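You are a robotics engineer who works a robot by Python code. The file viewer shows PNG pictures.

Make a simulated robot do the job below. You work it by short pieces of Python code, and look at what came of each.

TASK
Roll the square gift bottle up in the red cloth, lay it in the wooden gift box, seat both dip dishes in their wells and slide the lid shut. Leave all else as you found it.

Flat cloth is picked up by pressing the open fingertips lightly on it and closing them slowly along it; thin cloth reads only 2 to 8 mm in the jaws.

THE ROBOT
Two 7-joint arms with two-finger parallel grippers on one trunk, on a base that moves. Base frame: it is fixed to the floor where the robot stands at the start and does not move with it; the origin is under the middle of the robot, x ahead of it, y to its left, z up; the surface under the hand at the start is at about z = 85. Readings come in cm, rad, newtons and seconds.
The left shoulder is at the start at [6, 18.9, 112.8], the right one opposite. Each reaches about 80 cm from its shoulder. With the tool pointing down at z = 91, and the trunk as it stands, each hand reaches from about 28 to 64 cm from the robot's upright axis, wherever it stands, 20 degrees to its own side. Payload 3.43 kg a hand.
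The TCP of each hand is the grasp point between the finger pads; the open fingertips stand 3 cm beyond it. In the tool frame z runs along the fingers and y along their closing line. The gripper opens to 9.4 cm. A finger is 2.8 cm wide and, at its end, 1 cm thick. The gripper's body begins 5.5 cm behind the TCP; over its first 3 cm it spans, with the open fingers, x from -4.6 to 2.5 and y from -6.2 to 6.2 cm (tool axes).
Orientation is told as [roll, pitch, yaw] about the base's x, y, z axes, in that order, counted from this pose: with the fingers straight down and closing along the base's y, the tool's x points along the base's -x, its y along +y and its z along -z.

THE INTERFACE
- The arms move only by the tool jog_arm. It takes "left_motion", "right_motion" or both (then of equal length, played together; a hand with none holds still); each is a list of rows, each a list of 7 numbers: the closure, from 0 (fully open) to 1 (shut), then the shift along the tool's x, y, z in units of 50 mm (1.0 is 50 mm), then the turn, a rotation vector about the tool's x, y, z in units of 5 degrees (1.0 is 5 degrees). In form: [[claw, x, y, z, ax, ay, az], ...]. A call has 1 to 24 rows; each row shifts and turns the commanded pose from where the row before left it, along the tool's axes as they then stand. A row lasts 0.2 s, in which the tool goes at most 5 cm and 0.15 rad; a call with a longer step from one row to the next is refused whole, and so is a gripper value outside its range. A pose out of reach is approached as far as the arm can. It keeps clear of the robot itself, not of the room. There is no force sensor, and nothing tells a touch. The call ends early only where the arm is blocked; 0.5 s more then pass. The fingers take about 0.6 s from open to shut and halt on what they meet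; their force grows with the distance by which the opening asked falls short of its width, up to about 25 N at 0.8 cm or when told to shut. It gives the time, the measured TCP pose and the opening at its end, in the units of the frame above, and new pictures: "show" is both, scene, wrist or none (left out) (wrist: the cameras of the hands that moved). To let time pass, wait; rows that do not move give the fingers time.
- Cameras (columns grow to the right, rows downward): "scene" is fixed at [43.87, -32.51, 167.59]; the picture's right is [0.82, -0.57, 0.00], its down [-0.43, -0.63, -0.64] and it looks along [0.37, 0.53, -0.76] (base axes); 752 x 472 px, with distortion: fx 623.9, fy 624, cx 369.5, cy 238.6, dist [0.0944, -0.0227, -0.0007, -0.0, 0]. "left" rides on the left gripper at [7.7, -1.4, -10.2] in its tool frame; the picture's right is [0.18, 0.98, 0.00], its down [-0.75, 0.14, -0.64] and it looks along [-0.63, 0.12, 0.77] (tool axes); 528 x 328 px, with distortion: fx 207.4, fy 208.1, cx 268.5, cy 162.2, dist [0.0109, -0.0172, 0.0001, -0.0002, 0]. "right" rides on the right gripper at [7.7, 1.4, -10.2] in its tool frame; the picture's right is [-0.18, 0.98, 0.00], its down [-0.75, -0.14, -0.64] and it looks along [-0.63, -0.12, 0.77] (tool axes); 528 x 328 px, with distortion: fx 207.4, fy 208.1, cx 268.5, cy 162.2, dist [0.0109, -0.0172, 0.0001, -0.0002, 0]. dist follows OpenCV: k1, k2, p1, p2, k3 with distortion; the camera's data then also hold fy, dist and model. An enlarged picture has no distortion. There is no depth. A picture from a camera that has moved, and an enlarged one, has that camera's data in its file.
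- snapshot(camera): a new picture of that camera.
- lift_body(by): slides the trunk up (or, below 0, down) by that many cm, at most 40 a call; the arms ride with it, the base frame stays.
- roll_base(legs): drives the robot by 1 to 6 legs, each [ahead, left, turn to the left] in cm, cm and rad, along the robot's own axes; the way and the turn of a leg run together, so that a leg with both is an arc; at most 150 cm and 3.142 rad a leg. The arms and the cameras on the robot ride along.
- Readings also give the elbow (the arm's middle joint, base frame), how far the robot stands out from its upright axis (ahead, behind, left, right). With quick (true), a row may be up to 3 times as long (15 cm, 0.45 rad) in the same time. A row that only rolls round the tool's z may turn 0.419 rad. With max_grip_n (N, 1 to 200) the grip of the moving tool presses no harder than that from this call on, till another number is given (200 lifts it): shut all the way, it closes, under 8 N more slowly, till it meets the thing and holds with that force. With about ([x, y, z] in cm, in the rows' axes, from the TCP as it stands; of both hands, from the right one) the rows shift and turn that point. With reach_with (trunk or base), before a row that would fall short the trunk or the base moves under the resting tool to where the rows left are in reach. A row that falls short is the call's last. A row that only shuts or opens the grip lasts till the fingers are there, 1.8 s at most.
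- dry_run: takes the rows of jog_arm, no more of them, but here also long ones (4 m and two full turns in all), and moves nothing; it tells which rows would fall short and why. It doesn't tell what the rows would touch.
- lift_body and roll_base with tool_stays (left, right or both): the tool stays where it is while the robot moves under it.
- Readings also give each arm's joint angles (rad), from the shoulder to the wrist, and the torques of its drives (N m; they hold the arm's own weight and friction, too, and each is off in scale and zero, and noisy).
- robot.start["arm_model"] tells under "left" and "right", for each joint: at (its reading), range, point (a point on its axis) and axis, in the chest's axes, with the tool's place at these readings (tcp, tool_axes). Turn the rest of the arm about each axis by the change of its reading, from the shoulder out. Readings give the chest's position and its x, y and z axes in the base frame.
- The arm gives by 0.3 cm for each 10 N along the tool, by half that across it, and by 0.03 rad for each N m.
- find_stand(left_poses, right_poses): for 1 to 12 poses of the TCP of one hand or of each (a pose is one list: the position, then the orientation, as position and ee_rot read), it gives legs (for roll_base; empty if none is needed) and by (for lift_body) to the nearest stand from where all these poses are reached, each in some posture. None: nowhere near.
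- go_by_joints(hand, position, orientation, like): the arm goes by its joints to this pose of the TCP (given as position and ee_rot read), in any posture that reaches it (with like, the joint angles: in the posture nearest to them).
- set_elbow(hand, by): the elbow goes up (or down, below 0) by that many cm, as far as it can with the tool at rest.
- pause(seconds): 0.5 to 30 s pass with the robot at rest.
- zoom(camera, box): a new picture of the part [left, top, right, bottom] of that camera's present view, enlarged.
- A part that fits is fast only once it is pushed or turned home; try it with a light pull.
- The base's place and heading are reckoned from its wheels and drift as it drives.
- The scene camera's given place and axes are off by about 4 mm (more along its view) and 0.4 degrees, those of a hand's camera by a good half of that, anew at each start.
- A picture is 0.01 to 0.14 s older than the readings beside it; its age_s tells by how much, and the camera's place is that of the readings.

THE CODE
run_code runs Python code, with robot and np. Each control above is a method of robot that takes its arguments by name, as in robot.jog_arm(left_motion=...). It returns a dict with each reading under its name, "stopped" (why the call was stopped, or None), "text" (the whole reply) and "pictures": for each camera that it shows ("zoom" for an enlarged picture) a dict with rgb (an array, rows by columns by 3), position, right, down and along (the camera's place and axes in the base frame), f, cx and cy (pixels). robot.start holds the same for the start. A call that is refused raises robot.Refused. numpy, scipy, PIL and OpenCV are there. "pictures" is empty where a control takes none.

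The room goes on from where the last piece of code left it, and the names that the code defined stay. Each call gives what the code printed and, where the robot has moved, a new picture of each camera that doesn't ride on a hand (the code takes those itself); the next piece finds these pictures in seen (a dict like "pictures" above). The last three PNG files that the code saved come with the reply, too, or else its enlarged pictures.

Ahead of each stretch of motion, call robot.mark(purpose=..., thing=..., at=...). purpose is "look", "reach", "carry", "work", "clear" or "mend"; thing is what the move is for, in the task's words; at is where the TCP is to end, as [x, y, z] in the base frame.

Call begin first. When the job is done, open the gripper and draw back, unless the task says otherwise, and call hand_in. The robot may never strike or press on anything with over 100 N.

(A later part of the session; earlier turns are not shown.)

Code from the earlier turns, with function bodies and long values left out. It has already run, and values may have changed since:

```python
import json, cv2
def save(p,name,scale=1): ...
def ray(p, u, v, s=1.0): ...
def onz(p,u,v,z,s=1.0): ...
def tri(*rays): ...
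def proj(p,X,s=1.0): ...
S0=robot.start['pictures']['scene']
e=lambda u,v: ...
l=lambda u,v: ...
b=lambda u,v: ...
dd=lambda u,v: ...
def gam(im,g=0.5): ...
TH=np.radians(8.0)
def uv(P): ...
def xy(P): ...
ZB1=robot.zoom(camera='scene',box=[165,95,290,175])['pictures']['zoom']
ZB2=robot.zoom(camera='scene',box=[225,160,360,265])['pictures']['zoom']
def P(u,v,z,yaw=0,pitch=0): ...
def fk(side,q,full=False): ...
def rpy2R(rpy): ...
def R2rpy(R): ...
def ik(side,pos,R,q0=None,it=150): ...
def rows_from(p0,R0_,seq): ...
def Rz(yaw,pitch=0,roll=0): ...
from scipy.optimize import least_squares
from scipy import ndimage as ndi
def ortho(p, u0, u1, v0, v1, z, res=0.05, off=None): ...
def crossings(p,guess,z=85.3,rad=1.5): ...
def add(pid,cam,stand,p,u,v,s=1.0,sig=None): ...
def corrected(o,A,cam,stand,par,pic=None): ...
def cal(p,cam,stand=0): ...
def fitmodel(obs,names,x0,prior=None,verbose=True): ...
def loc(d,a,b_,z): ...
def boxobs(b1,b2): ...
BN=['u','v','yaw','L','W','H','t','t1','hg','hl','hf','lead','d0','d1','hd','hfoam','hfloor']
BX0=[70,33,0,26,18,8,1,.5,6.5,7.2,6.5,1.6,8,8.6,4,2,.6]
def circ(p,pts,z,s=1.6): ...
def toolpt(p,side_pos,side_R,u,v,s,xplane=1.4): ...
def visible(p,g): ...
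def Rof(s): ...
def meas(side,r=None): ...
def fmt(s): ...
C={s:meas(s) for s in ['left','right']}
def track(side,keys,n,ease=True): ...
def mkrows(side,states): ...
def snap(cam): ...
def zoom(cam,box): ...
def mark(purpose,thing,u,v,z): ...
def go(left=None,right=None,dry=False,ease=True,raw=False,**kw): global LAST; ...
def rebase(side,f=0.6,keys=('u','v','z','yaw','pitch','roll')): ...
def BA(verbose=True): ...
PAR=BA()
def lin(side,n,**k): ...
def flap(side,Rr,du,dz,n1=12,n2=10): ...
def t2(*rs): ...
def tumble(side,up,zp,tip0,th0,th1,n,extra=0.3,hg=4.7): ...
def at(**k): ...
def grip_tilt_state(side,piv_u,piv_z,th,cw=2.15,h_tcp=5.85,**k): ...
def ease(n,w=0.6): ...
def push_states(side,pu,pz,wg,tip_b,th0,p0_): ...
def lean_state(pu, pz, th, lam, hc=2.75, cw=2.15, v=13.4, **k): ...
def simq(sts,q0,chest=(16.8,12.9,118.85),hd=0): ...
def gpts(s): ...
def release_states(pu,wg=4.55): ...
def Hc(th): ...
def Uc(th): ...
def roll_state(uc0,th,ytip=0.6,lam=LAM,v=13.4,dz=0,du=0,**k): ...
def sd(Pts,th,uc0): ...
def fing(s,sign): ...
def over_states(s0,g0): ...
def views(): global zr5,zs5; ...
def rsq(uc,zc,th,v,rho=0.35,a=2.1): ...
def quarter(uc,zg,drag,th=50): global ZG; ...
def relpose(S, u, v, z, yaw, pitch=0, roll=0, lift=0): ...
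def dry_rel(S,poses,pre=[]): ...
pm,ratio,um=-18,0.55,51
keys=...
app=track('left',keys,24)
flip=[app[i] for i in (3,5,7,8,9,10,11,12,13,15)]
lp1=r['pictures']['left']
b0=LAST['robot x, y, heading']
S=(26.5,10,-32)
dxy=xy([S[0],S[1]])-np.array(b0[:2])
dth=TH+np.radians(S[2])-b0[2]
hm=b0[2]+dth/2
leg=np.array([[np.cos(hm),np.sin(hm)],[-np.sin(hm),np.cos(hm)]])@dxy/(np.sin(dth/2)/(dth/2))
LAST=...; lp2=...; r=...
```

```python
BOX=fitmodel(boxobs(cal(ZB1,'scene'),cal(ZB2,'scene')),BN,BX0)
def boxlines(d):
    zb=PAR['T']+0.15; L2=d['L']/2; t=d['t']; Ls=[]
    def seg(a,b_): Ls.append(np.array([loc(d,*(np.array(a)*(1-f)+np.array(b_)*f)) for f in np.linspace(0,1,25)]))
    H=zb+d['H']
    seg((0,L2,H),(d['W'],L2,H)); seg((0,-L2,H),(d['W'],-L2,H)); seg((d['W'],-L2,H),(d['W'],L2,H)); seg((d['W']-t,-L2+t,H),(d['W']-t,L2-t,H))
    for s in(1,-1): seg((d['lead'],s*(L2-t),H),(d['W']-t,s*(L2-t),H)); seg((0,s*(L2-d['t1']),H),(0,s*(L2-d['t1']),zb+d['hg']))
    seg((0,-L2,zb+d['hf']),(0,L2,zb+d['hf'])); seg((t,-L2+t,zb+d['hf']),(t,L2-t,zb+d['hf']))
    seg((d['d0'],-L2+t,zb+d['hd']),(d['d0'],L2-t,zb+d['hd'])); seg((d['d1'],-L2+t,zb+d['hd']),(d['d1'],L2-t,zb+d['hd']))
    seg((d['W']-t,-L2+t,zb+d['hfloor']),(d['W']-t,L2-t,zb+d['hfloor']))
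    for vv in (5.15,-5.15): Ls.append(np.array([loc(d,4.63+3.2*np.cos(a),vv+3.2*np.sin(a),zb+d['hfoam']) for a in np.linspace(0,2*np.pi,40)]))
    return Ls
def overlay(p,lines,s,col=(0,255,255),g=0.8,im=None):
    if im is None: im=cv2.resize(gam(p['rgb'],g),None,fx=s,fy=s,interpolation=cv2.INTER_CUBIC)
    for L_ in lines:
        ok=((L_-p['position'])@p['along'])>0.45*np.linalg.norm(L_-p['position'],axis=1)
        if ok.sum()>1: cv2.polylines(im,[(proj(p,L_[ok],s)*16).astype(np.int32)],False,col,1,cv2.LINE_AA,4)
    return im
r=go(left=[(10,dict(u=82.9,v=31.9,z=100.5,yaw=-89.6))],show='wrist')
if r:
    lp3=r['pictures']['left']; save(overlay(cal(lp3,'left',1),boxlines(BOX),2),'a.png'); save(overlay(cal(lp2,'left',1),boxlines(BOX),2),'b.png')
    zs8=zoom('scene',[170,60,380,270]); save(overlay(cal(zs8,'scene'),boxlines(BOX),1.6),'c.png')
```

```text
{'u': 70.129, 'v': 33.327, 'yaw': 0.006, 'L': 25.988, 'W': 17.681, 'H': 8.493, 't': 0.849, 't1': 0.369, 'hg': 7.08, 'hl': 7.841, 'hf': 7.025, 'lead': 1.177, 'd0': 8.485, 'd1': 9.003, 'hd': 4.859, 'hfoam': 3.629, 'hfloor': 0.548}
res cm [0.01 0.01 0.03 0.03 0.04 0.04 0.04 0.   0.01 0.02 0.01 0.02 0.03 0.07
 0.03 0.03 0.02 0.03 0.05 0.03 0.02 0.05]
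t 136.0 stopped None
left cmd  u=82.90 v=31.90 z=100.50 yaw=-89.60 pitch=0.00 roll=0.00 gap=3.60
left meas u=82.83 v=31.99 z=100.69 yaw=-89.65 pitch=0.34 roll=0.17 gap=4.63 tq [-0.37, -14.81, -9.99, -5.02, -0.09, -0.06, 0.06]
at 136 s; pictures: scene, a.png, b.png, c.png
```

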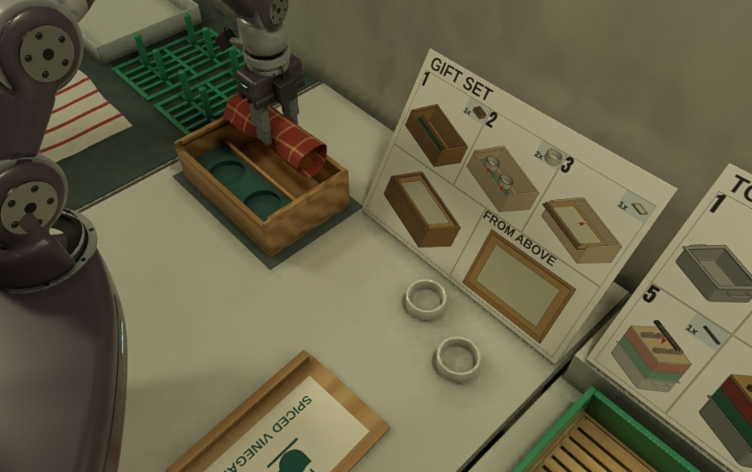

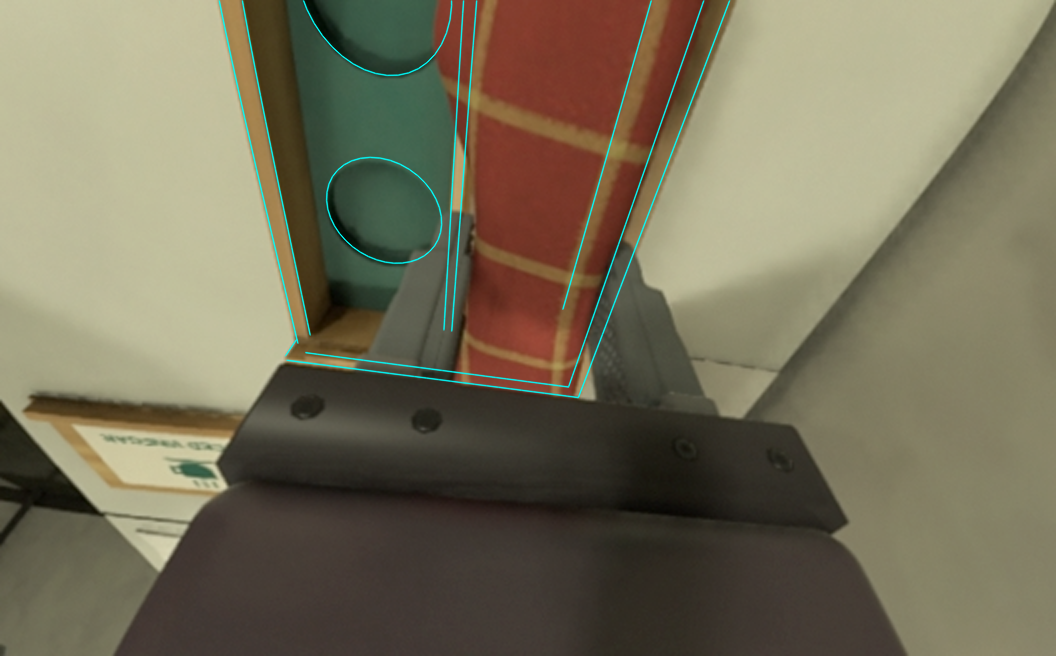

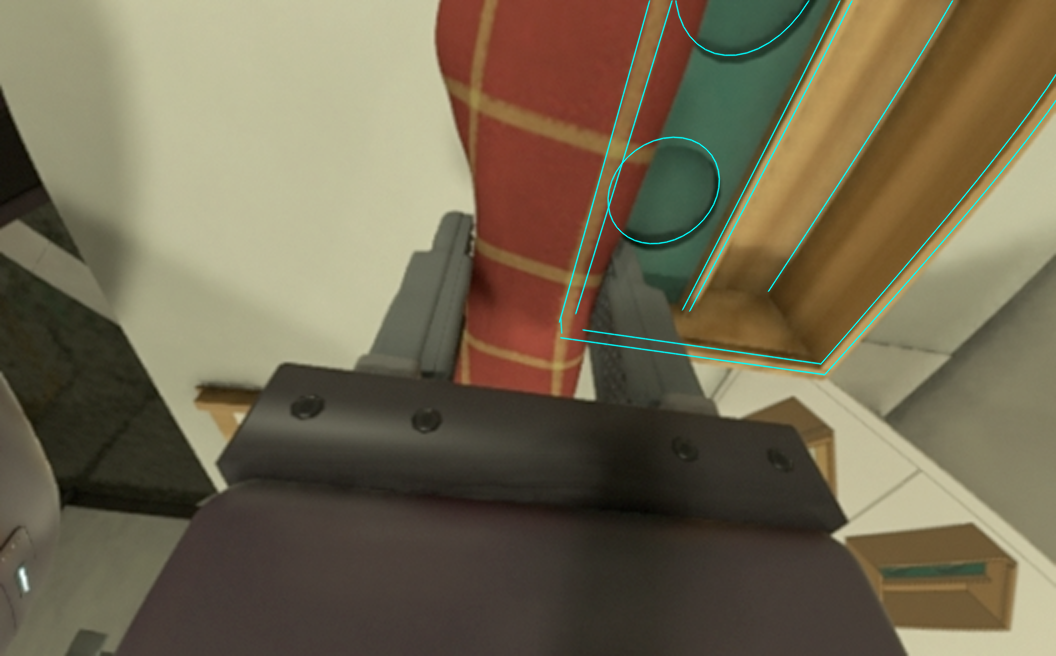

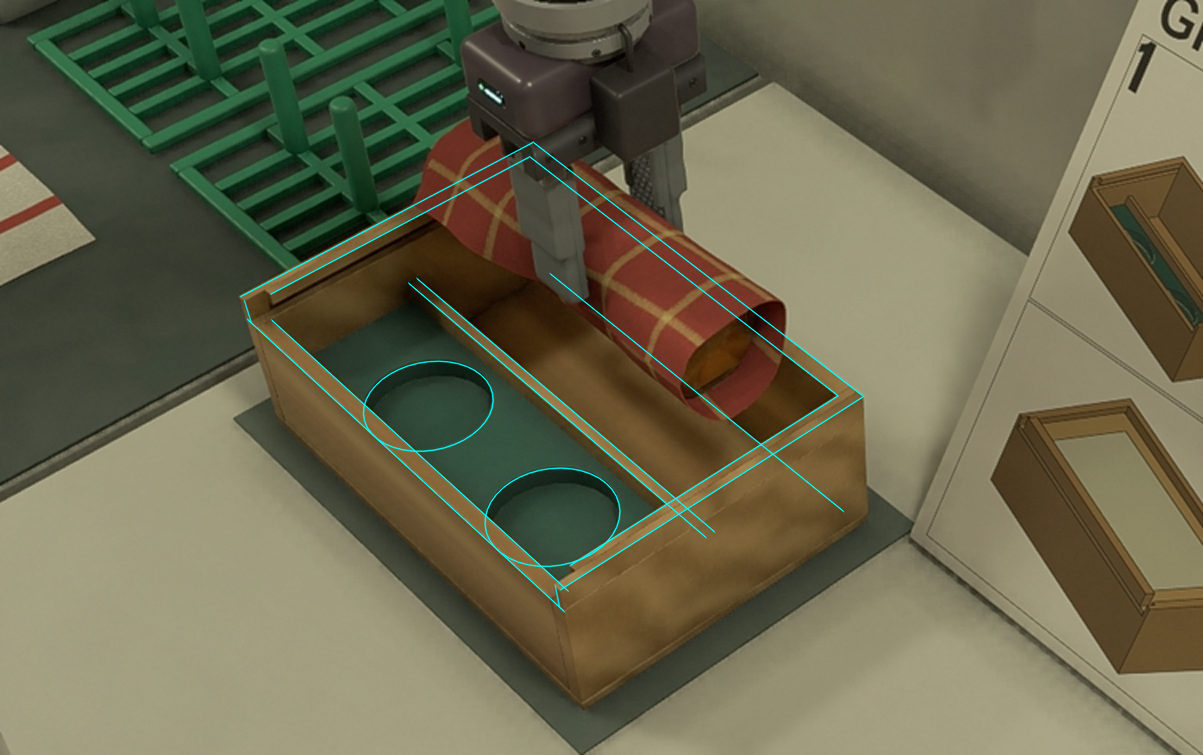

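```python
def calm(p,cam):
    A=np.array([p['right'],p['down'],p['along']],float); o2,A2=corrected(np.array(p['position'],float),A,cam,0,PAR)
    q=dict(p);q['position']=o2;q['right'],q['down'],q['along']=A2;return q
def toolpts(r_,side,P_):
    return np.array(r_[side+'_position'])+np.array(P_,float)@rpy2R(r_[side+'_ee_rot']).T
def fingerlines(r_,side):
    g=r_[side+'_finger_gap']/2; Ls=[]
    for s in(1,-1):
        Ls.append(toolpts(r_,side,[[1.4,s*(g+1.35),-4],[1.4,s*(g+1.35),0.3],[1.4,s*(g+1),0.3],[1.4,s*(g+1),3],[1.4,s*g,3],[1.4,s*g,-4]]))
    return Ls
za=zoom('left',[100,0,380,200]); zam=calm(za,'left')
im=overlay(zam,boxlines(BOX),2.4); im=overlay(zam,fingerlines(LAST,'left'),2.4,(255,255,0),im=im); save(im,'a.png'); save(gam(za['rgb'],0.8),'b.png',2.4)
zs9=zoom('scene',[210,75,340,190]); z9=cal(zs9,'scene'); im=overlay(z9,fingerlines(LAST,'left')+[toolpts(LAST,'left',[[-1.4,s*(2.315+y),z] for y,z in[(1.35,-4),(1.35,.3),(1,.3),(1,3),(0,3),(0,-4)]]) for s in(1,-1)],1.6,(255,255,0)); save(im,'c.png')
```

```text
at 136 s; pictures: a.png, b.png, c.png
```

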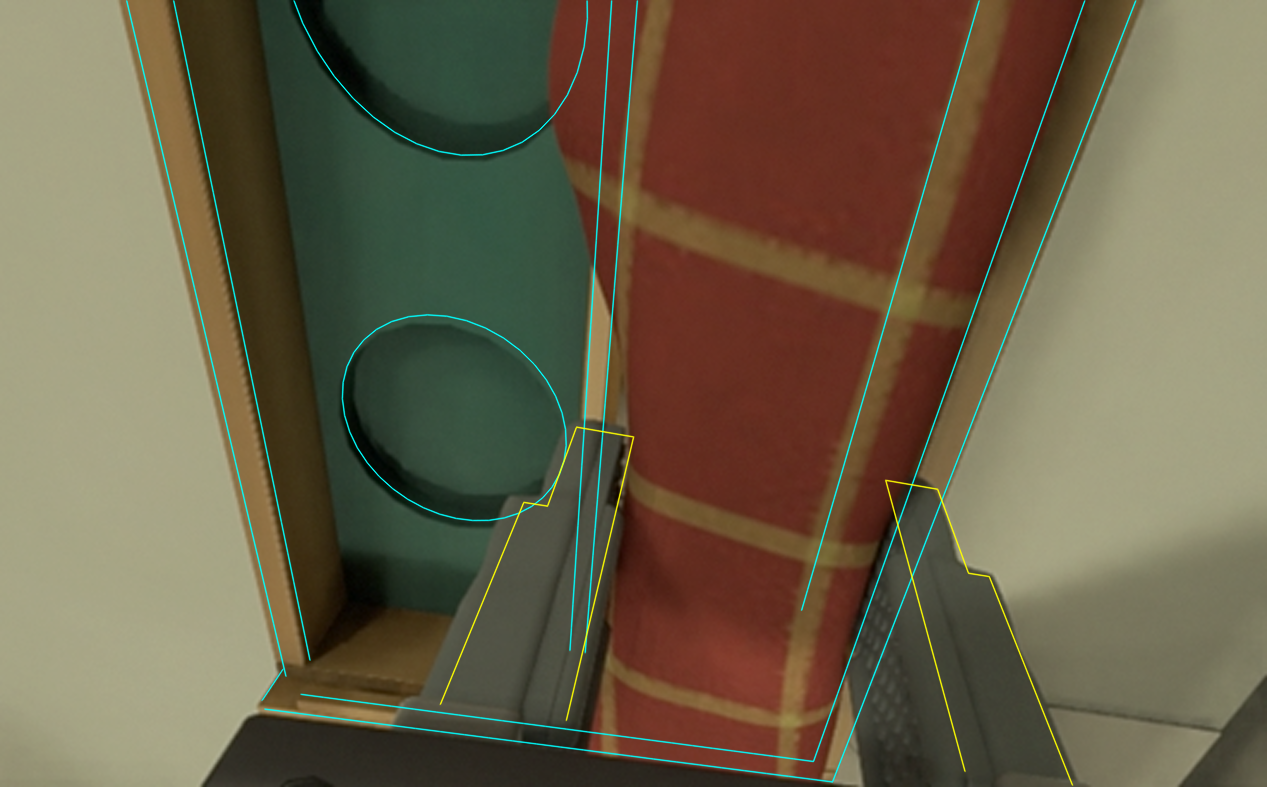

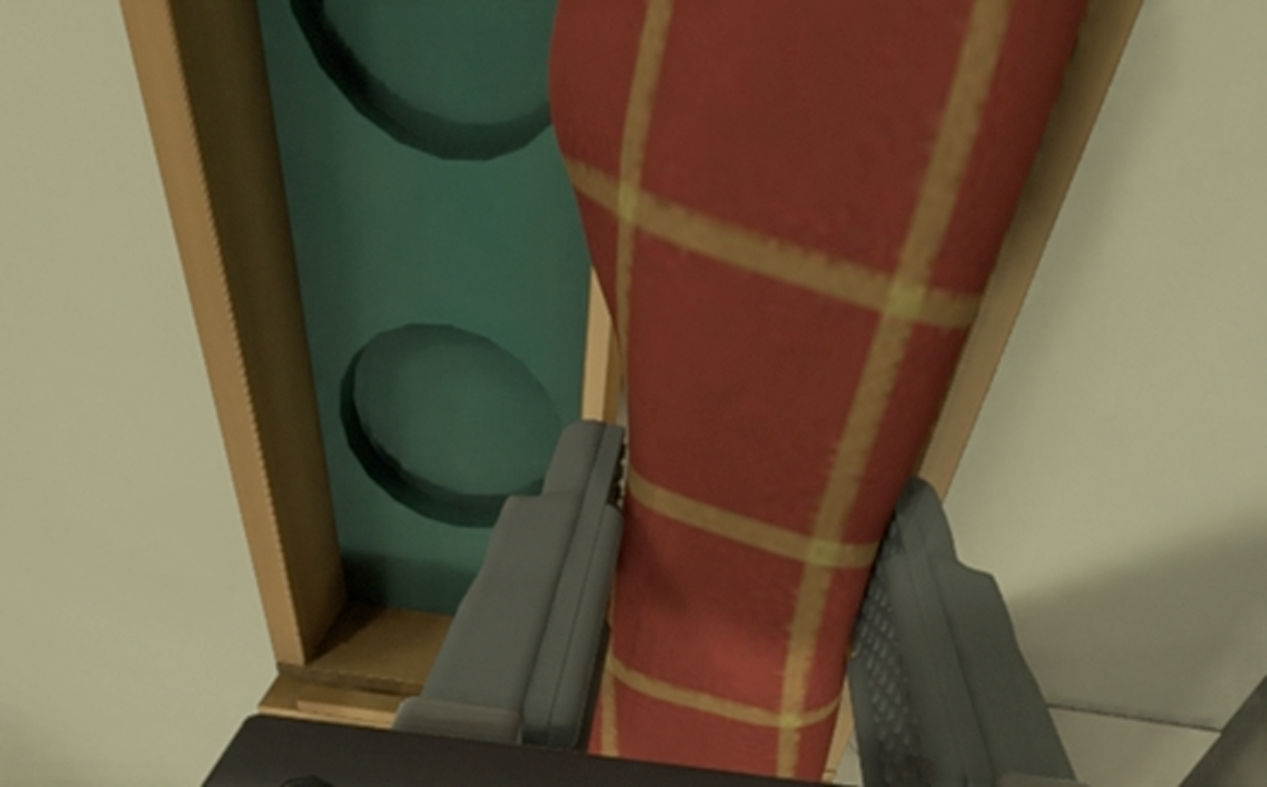

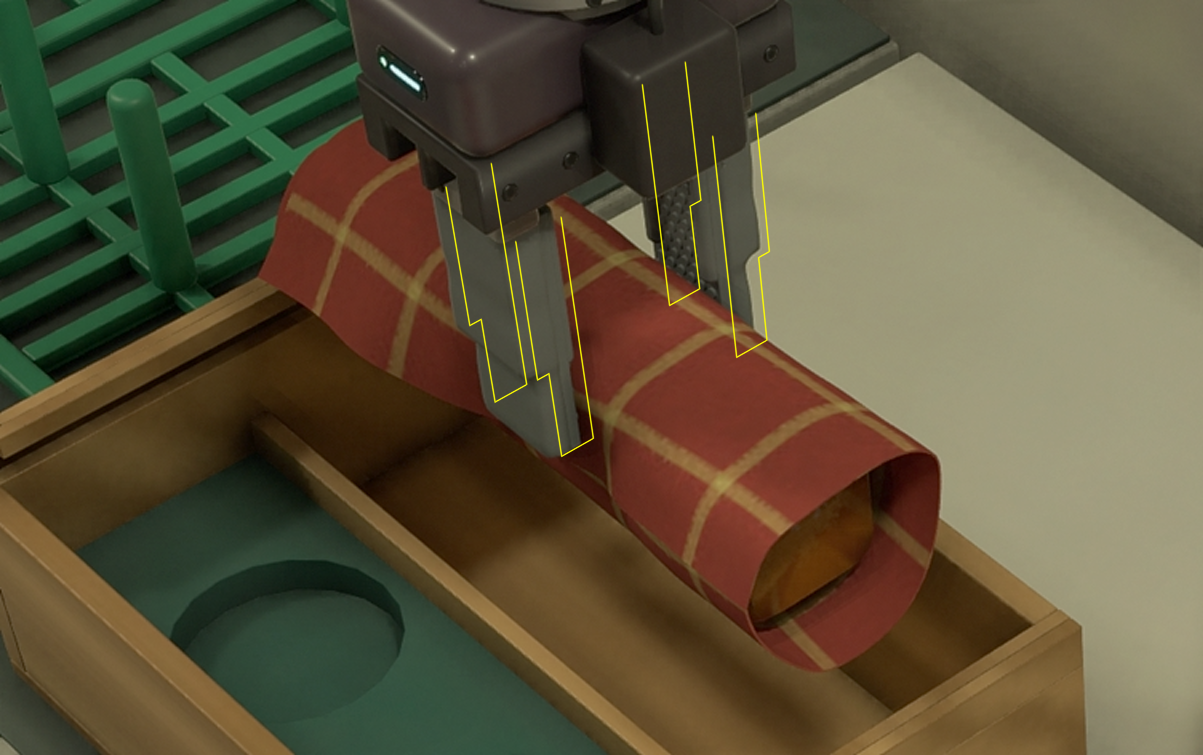

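```python
r=go(left=[(3,dict(u=83.3,v=31.65,z=98.3)),(8,dict(u=83.28,z=94.2)),(10,dict(u=83.1,z=92.9)),(14,dict(u=82.98,z=91.3))],show='wrist')
if r:
    save(r['pictures']['left'],'a.png',2); zs9=zoom('scene',[200,80,360,220]); save(gam(zs9['rgb'],0.7),'b.png',1.6)
```

```text
t 138.9 stopped None
left cmd  u=82.98 v=31.65 z=91.30 yaw=-89.60 pitch=0.00 roll=0.00 gap=3.60
left meas u=82.89 v=31.75 z=91.48 yaw=-89.70 pitch=0.40 roll=0.23 gap=4.63 tq [0.07, -13.88, -9.21, -4.05, -0.11, 0.02, 0.05]
at 139 s; pictures: scene, a.png, b.png
```

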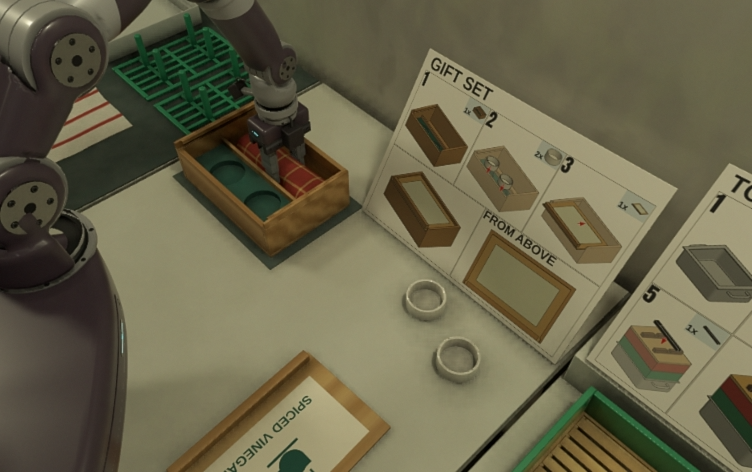

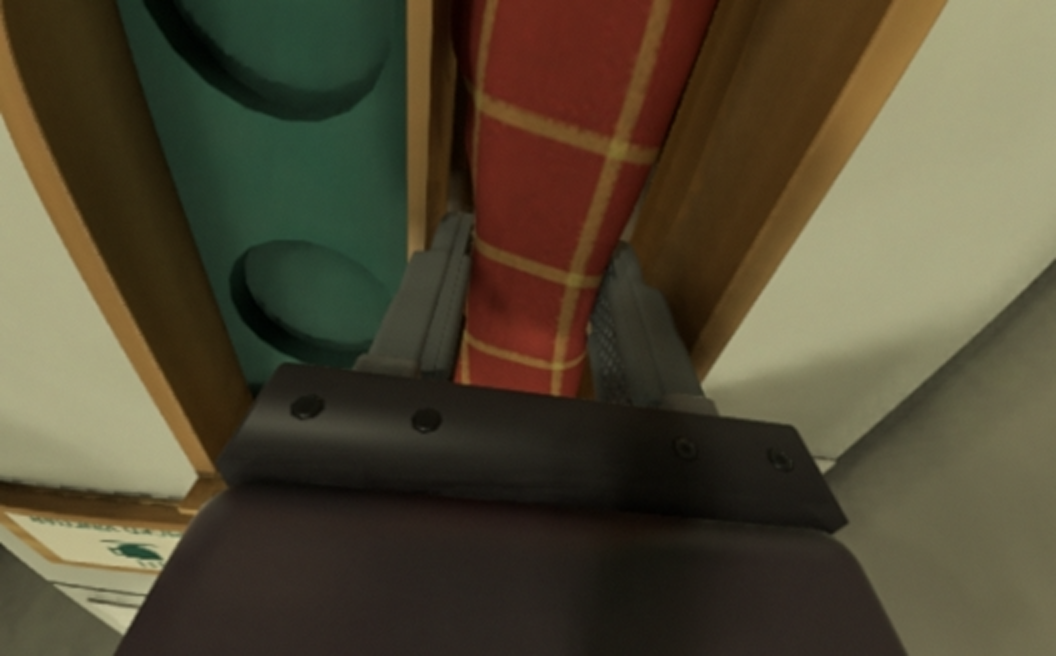

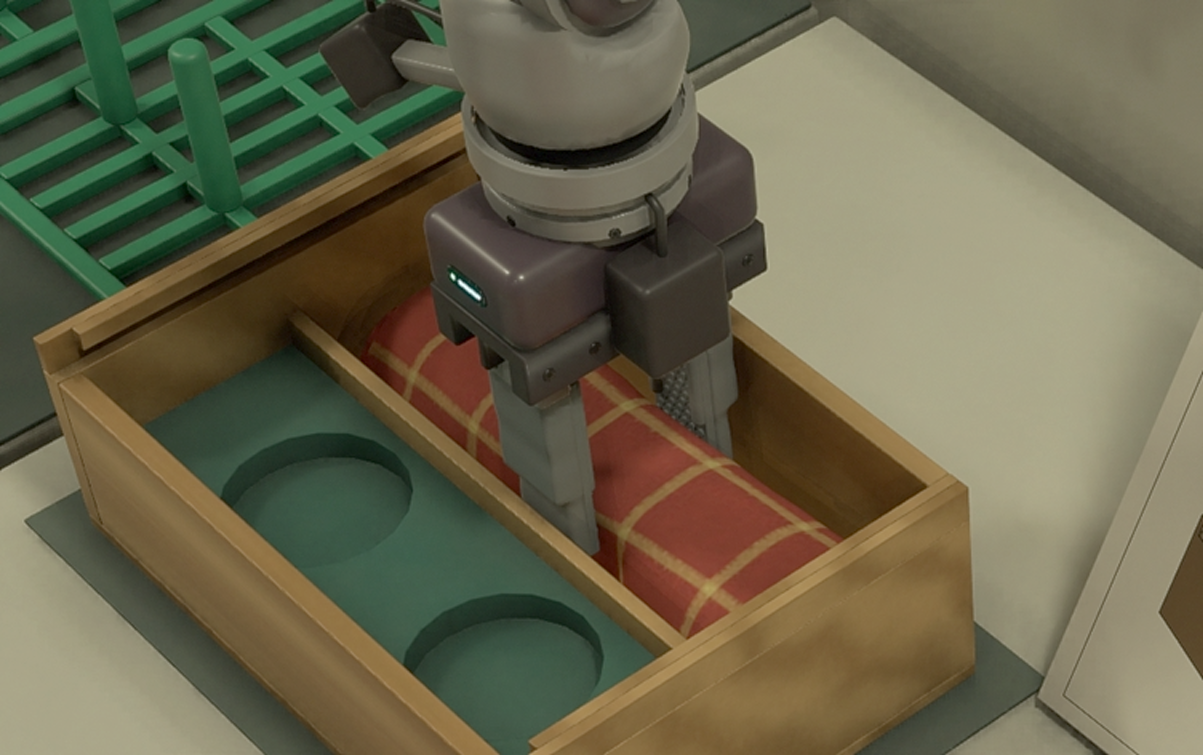

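```python
def edgefit(p,curves,names,x0,search=7,iters=4,prior=None,chan=None,verbose=True):
    # curves(d) -> list of Nx3 arrays; snaps to the strongest gradient along the image normal
    img=p['rgb'].astype(np.float32); g=img.mean(2) if chan is None else chan(img); g=ndi.gaussian_filter(g,0.8)
    x=np.array(x0,float)
    for it in range(iters):
        sr=search if it<2 else max(2.5,search/2.5)
        cs_=curves(dict(zip(names,x))); tg=[];nm=[];keep=[]
        for c_ in cs_:
            pol=0
            if isinstance(c_,tuple): c_,pol=c_
            q=proj(p,c_); t=np.gradient(q,axis=0); n=np.c_[t[:,1],-t[:,0]]; n/=np.linalg.norm(n,axis=1)[:,None]
            ss=np.arange(-sr-1,sr+1.01,0.25); prof=ndi.map_coordinates(g,[q[:,1,None]+n[:,1,None]*ss,q[:,0,None]+n[:,0,None]*ss],order=1,mode='nearest')
            gr=np.gradient(prof,axis=1); gr=np.abs(gr) if pol==0 else gr*pol; gr=gr[:,4:-4]; k=gr.argmax(1)
            ok=(gr.max(1)>0.35)&(k>0)&(k<gr.shape[1]-1)&(q[:,0]>3)&(q[:,1]>3)&(q[:,0]<g.shape[1]-4)&(q[:,1]<g.shape[0]-4)
            tg.append(q+n*ss[4:-4][k][:,None]); nm.append(n); keep.append(ok)
        tg=np.vstack(tg);nm=np.vstack(nm);keep=np.concatenate(keep)
        def res(xx):
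            d=dict(zip(names,xx)); q=proj(p,np.vstack([c_[0] if isinstance(c_,tuple) else c_ for c_ in curves(d)])); r_=((q-tg)*nm).sum(1)[keep]
            return np.r_[r_,[(d[k]-m)/sg for k,(m,sg) in (prior or {}).items()]]
        sol=least_squares(res,x,loss='soft_l1',f_scale=0.6); x=sol.x
    d=dict(zip(names,map(float,x)))
    if verbose: print({k:round(v,3) for k,v in d.items()},'n',keep.sum(),'med px',np.median(np.abs(sol.fun[:keep.sum()])).round(2))
    return d
def ring(u,v,R,z,a0=0,a1=360,n=60): return np.array([xy([u+R*np.cos(a),v+R*np.sin(a),z]) for a in np.radians(np.linspace(a0,a1,n))])
DISH={}
ims=[]
for nme,box,(u0_,v0_) in [('d1',[395,268,457,330],(82.3,-3.8)),('d2',[427,328,489,390],(78.2,-14.1))]:
    zd_=cal(zoom('scene',[box[0]-32,box[1]-8,box[2]+32,box[3]+8]),'scene')
    cu=uv(zd_['position']); az=np.degrees(np.arctan2(cu[1]-v0_,cu[0]-u0_))
    cur=lambda d:[ring(d['u'],d['v'],d['R'],PAR['T']+d['h'],az+80,az+280),ring(d['u'],d['v'],d['Ri'],PAR['T']+d['h']),ring(d['u'],d['v'],d['R'],PAR['T']+0.05,az-50,az+50,30)]
    DISH[nme]=edgefit(zd_,cur,['u','v','R','Ri','h'],[u0_,v0_,3.05,2.7,3.0],search=6)
    ims.append(overlay(zd_,cur(DISH[nme]),1.0))
save(np.hstack(ims),'a.png')
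zw_=cal(zoom('scene',[195,145,315,230]),'scene'); save(zw_,'b.png',1.6)
```

```text
{'u': 82.645, 'v': -3.646, 'R': 3.098, 'Ri': 2.745, 'h': 2.439} n 150 med px 0.02
{'u': 78.551, 'v': -14.052, 'R': 3.099, 'Ri': 2.745, 'h': 2.43} n 149 med px 0.22
at 139 s; pictures: a.png, b.png
```

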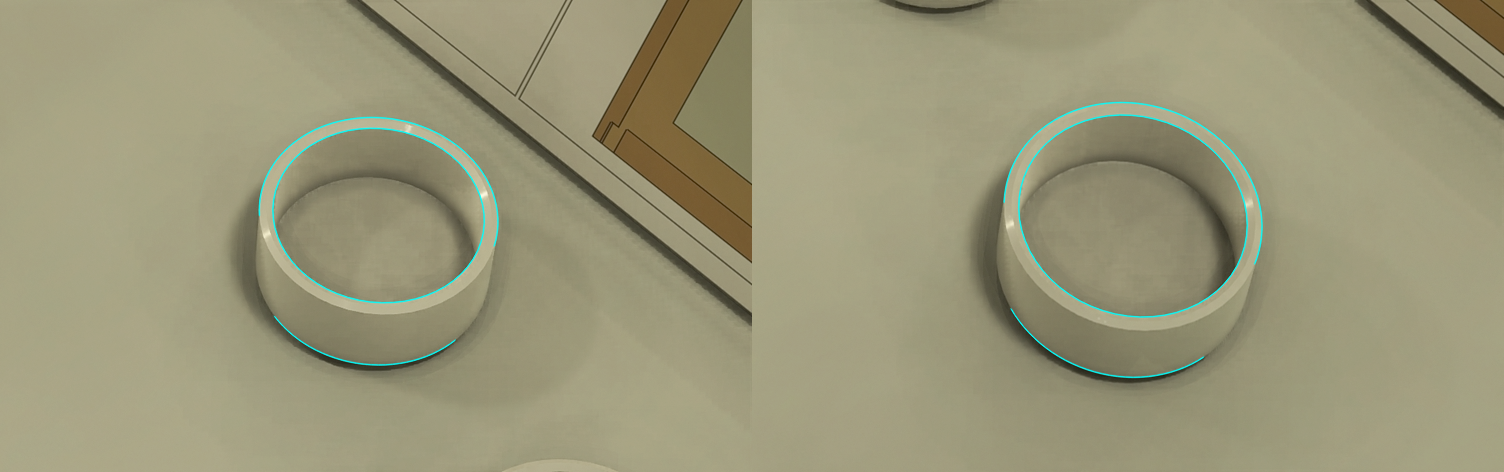

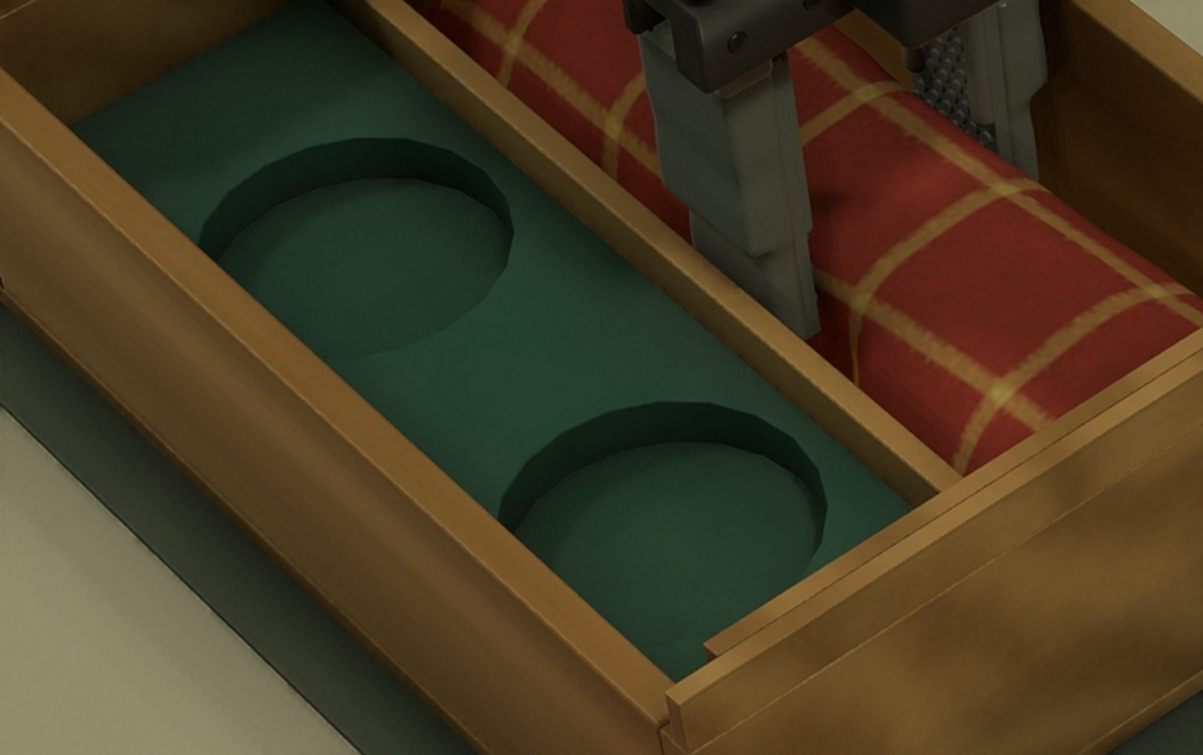

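```python
zf=PAR['T']+0.15+BOX['hfoam']
cu=uv(zw_['position']); WELL={}
im=None
for nme,(u0_,v0_) in [('L',(74.72,38.6)),('R',(74.85,28.25))]:
    az=np.degrees(np.arctan2(cu[1]-v0_,cu[0]-u0_))
    cur=lambda d:[(ring(d['u'],d['v'],d['R'],zf,az+75,az+265),0),(ring(d['u'],d['v'],d['R'],zf-d['dep'],az+120,az+240,30),0)]
    WELL[nme]=edgefit(zw_,cur,['u','v','R','dep'],[u0_,v0_,3.2,1.2],search=6,chan=lambda i:2*i[...,1])
    im=overlay(zw_,[c_[0] for c_ in cur(WELL[nme])]+[ring(WELL[nme]['u'],WELL[nme]['v'],WELL[nme]['R'],zf)],1.6,g=0.6,im=im)
save(im,'a.png'); print(zf, uv(loc(BOX,0,0,0)))
```

```text
{'u': 74.774, 'v': 38.607, 'R': 3.195, 'dep': 1.152} n 87 med px 0.26
{'u': 74.842, 'v': 28.26, 'R': 3.189, 'dep': 1.159} n 86 med px 0.24
88.64856969732699 [70.12941618 33.32749067  0.        ]
at 139 s; pictures: a.png
```

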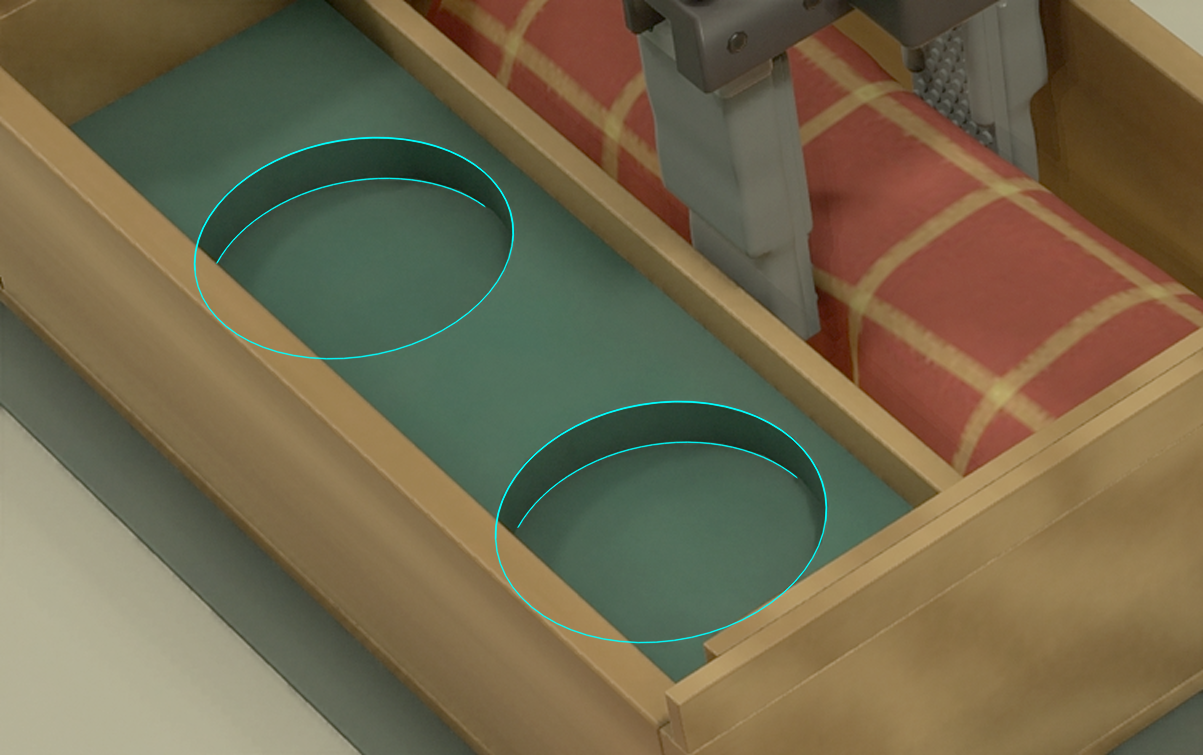

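```python
s0c=cal(S0,'scene'); T=PAR['T']
CARD=fitmodel([(s0c,363,211,1,lambda d:loc(d,0,d['Wd']/2,T+0.2)),(s0c,553,362,1,lambda d:loc(d,0,-d['Wd']/2,T+0.2)),(s0c,430,49,1,lambda d:loc(d,d['bk'],d['Wd']/2,T+d['h'])),(s0c,677,189,1,lambda d:loc(d,d['bk'],-d['Wd']/2,T+d['h']))],['u','v','yaw','Wd','bk','h'],[88,0,0,38,8,25])
z9=cal(zs9,'scene')
ls=[toolpts(LAST,'left',[[x,-2,-6],[x,2,-6],[x,2,-10],[x,-2,-10],[x,-2,-6]]) for x in(-4.6,-6,-7.5)]
save(overlay(z9,ls,1.6),'a.png')
```

```text
{'u': 88.835, 'v': -2.921, 'yaw': 0.007, 'Wd': 41.35, 'bk': 14.632, 'h': 26.382}
res cm [0.08 0.19 0.1  0.22]
at 139 s; pictures: a.png
```

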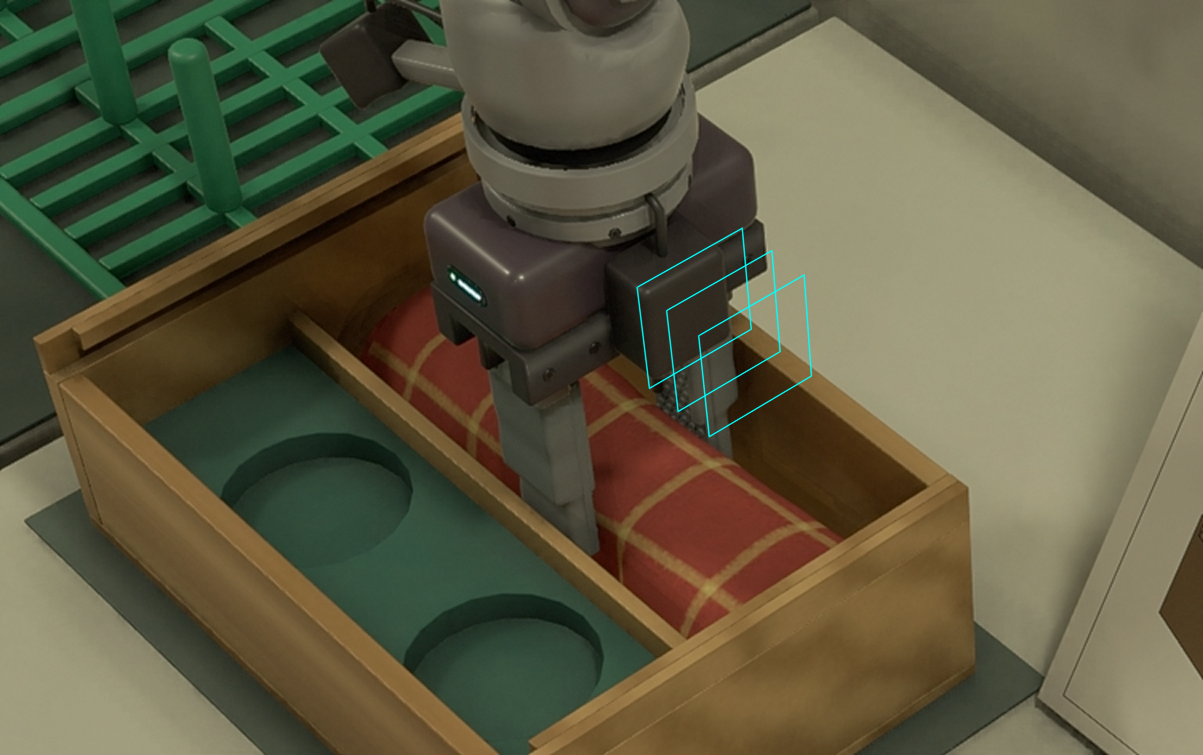

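```python
mark('clear','square gift bottle in the red cloth',82.2,31.6,98.5)
r=go(left=[at(z=91.15),at(z=91.15,gap=5.25),at(z=91.15,gap=5.25),at(z=91.7,gap=5.25),at(z=92.6,gap=5.25),at(z=93.6,u=82.85,gap=5.25),at(z=94.8,u=82.55,gap=5.7),at(z=96.4,u=82.3,gap=6.2),at(z=98.2,u=82.1,v=31.3,gap=6.6)],raw=True)
mark('reach','dip dish',82.5,-3.8,89.3)
if r:
    r=go(left=[(3,dict(u=81.3,v=28,z=100.2,yaw=-80,gap=7.2)),(10,dict(u=80.5,v=7,z=98.5,yaw=-32,gap=7.8)),(17,dict(u=82.5,v=-3.9,z=92.3,yaw=0))],show='wrist')
if r:
    lp4=r['pictures']['left']; save(lp4,'a.png',2); zs9=zoom('scene',[200,80,360,220]); save(gam(zs9['rgb'],0.7),'b.png',1.6)
```

```text
t 141.9 stopped None
left cmd  u=82.10 v=31.30 z=98.20 yaw=-89.60 pitch=0.00 roll=0.00 gap=6.60
left meas u=82.07 v=31.17 z=98.17 yaw=-89.59 pitch=0.46 roll=-0.06 gap=6.54 tq [0.02, -12.51, -8.88, -4.38, 0.04, 0.09, -0.01]
t 146.3 stopped None
left cmd  u=82.50 v=-3.90 z=92.30 yaw=0.00 pitch=0.00 roll=0.00 gap=7.80
left meas u=82.31 v=-3.83 z=92.44 yaw=-0.21 pitch=0.57 roll=0.06 gap=7.75 tq [0.13, -15.49, -9.8, -4.67, 0.06, 0.06, 0.0]
at 146 s; pictures: scene, a.png, b.png
```

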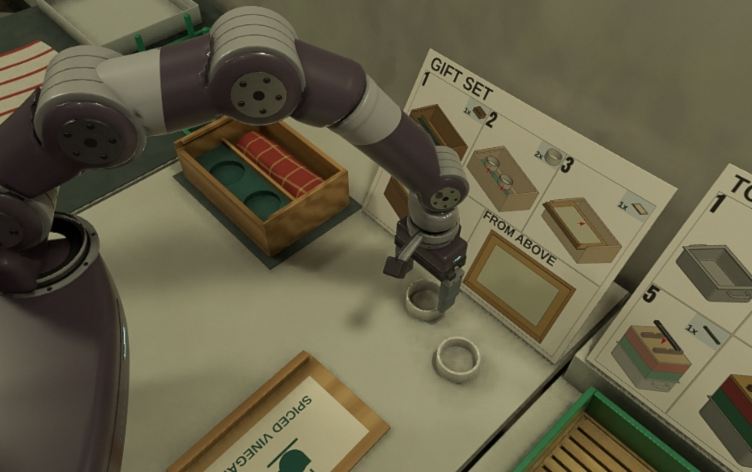

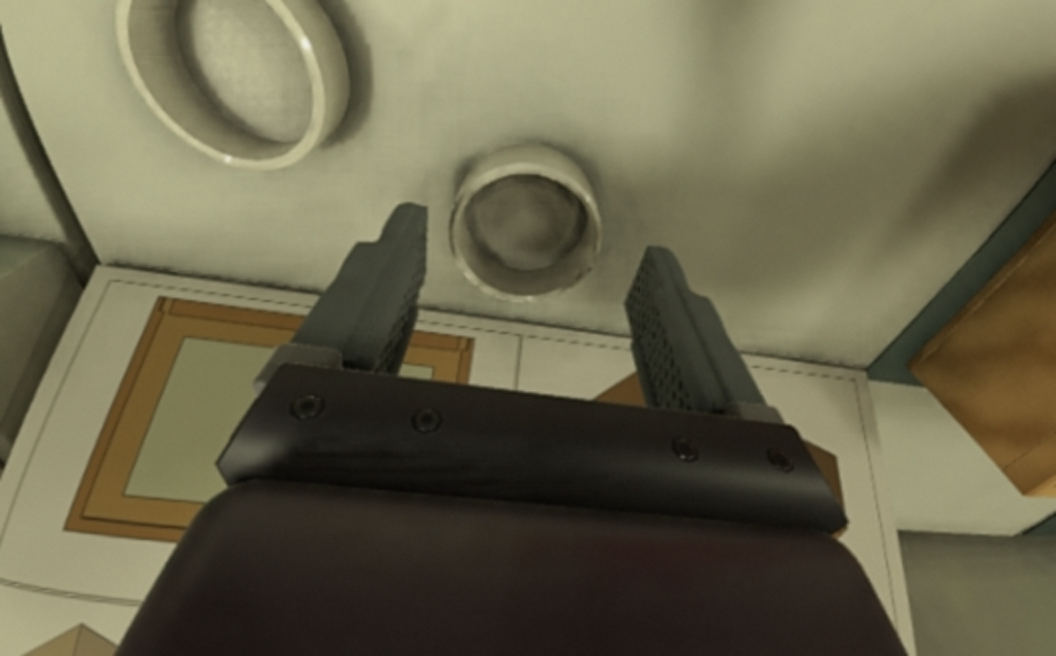

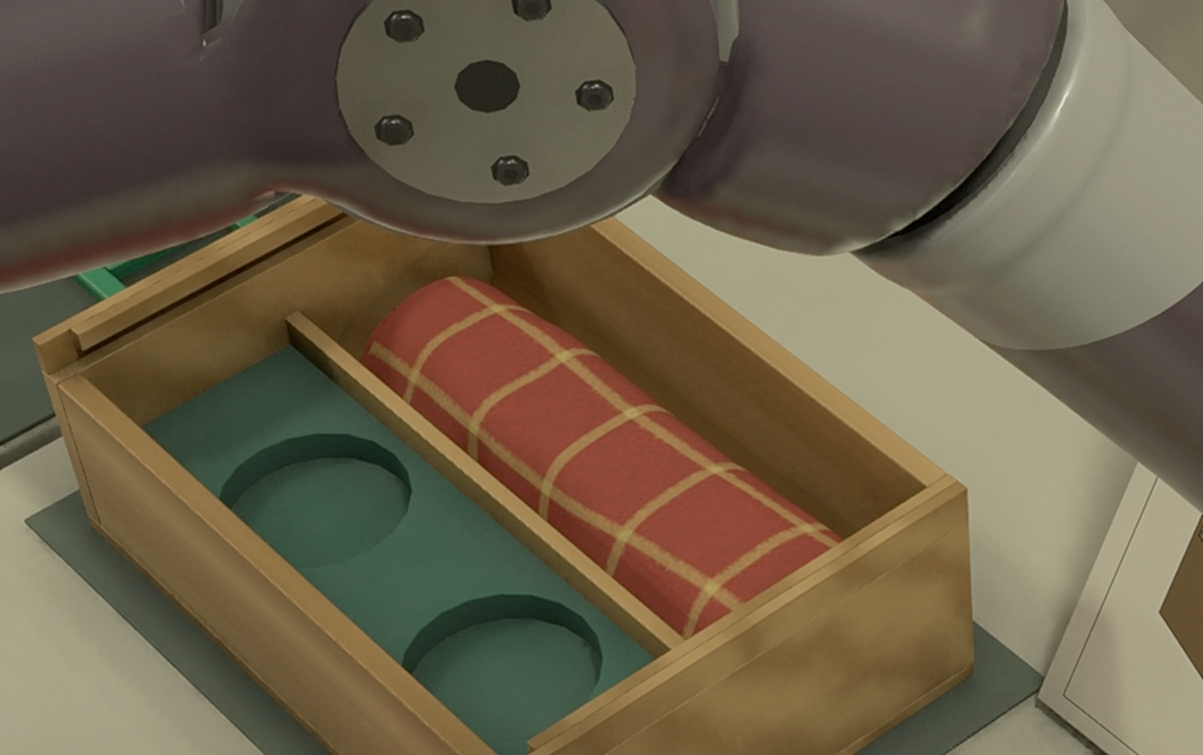

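```python
def dishfit(p,u0_,v0_,z0,search=8,gaps=None,verbose=True):
    cur=lambda d:[ring(d['u'],d['v'],2.745,d['z'],-60,60,30),ring(d['u'],d['v'],3.1,d['z'],-65,65,30),ring(d['u'],d['v'],2.745,d['z'],100,260,40)]
    d=edgefit(p,cur,['u','v','z'],[u0_,v0_,z0],search=search,verbose=verbose); return d,cur(d)
zd1=calm(zoom('left',[190,55,340,165]),'left')
cur=lambda d:[ring(d['u'],d['v'],2.745,d['z']),ring(d['u'],d['v'],3.1,d['z'])]
im=overlay(zd1,cur(dict(u=82.54,v=-3.95,z=87.47)),2); save(im,'a.png')
```

```text
at 146 s; pictures: a.png
```

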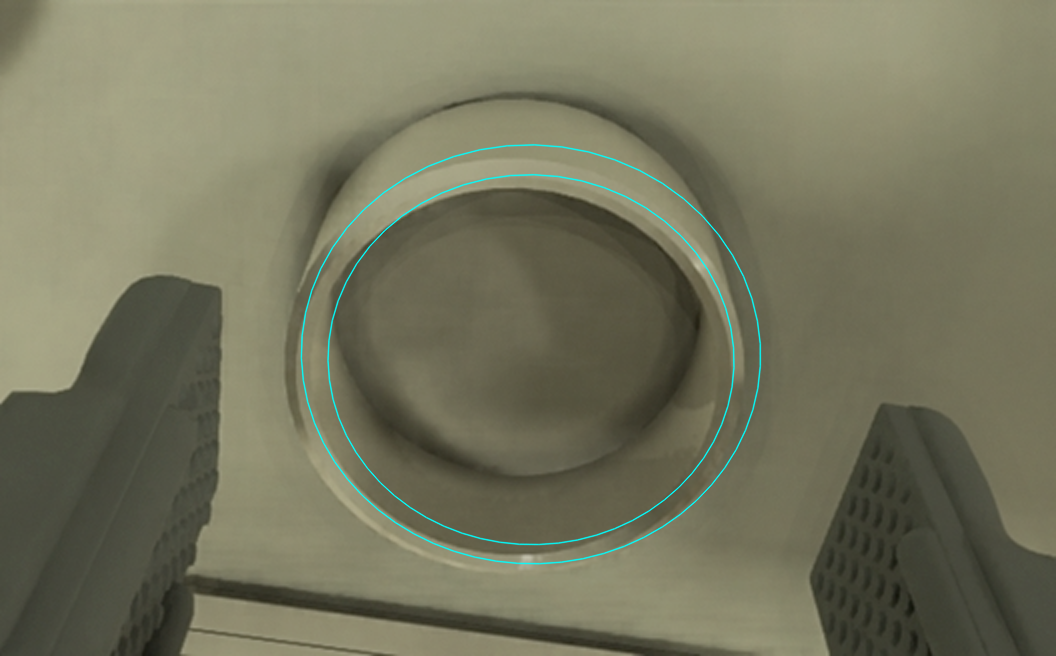

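```python
d,cv_=dishfit(zd1,82.74,-4.18,87.47,search=4)
m=meas('left'); du,dv=d['u']-m['u'],d['v']-m['v']; print(du,dv)
zt=C['left']['z']+(d['z']*0.3+87.47*0.7+1.8-m['z'])
if abs(du-0.43)<0.25 and abs(dv+0.35)<0.25:
    r=go(left=[(3,dict(u=C['left']['u']+du,v=C['left']['v']+dv,z=90.5,pitch=-0.4)),(6,dict(z=zt,gap=7.4)),(10,dict(gap=5.5)),(11,{})],show='wrist')
    zd2=calm(zoom('left',[170,65,370,200]),'left'); save(gam(zd2['rgb'],0.8),'a.png',2)
    save(zoom('scene',[380,255,480,335]),'b.png',1.6)
```

```text
{'u': 82.708, 'v': -4.15, 'z': 87.56} n 83 med px 0.03
0.39988600631362203 -0.3177890017604126
t 149.3 stopped None
left cmd  u=82.90 v=-4.22 z=89.16 yaw=0.00 pitch=-0.40 roll=0.00 gap=5.50
left meas u=82.70 v=-4.21 z=89.20 yaw=-0.21 pitch=-0.12 roll=0.11 gap=6.08 tq [-0.09, -16.17, -9.65, -4.44, -0.05, -0.03, 0.05]
at 149 s; pictures: scene, a.png, b.png
```

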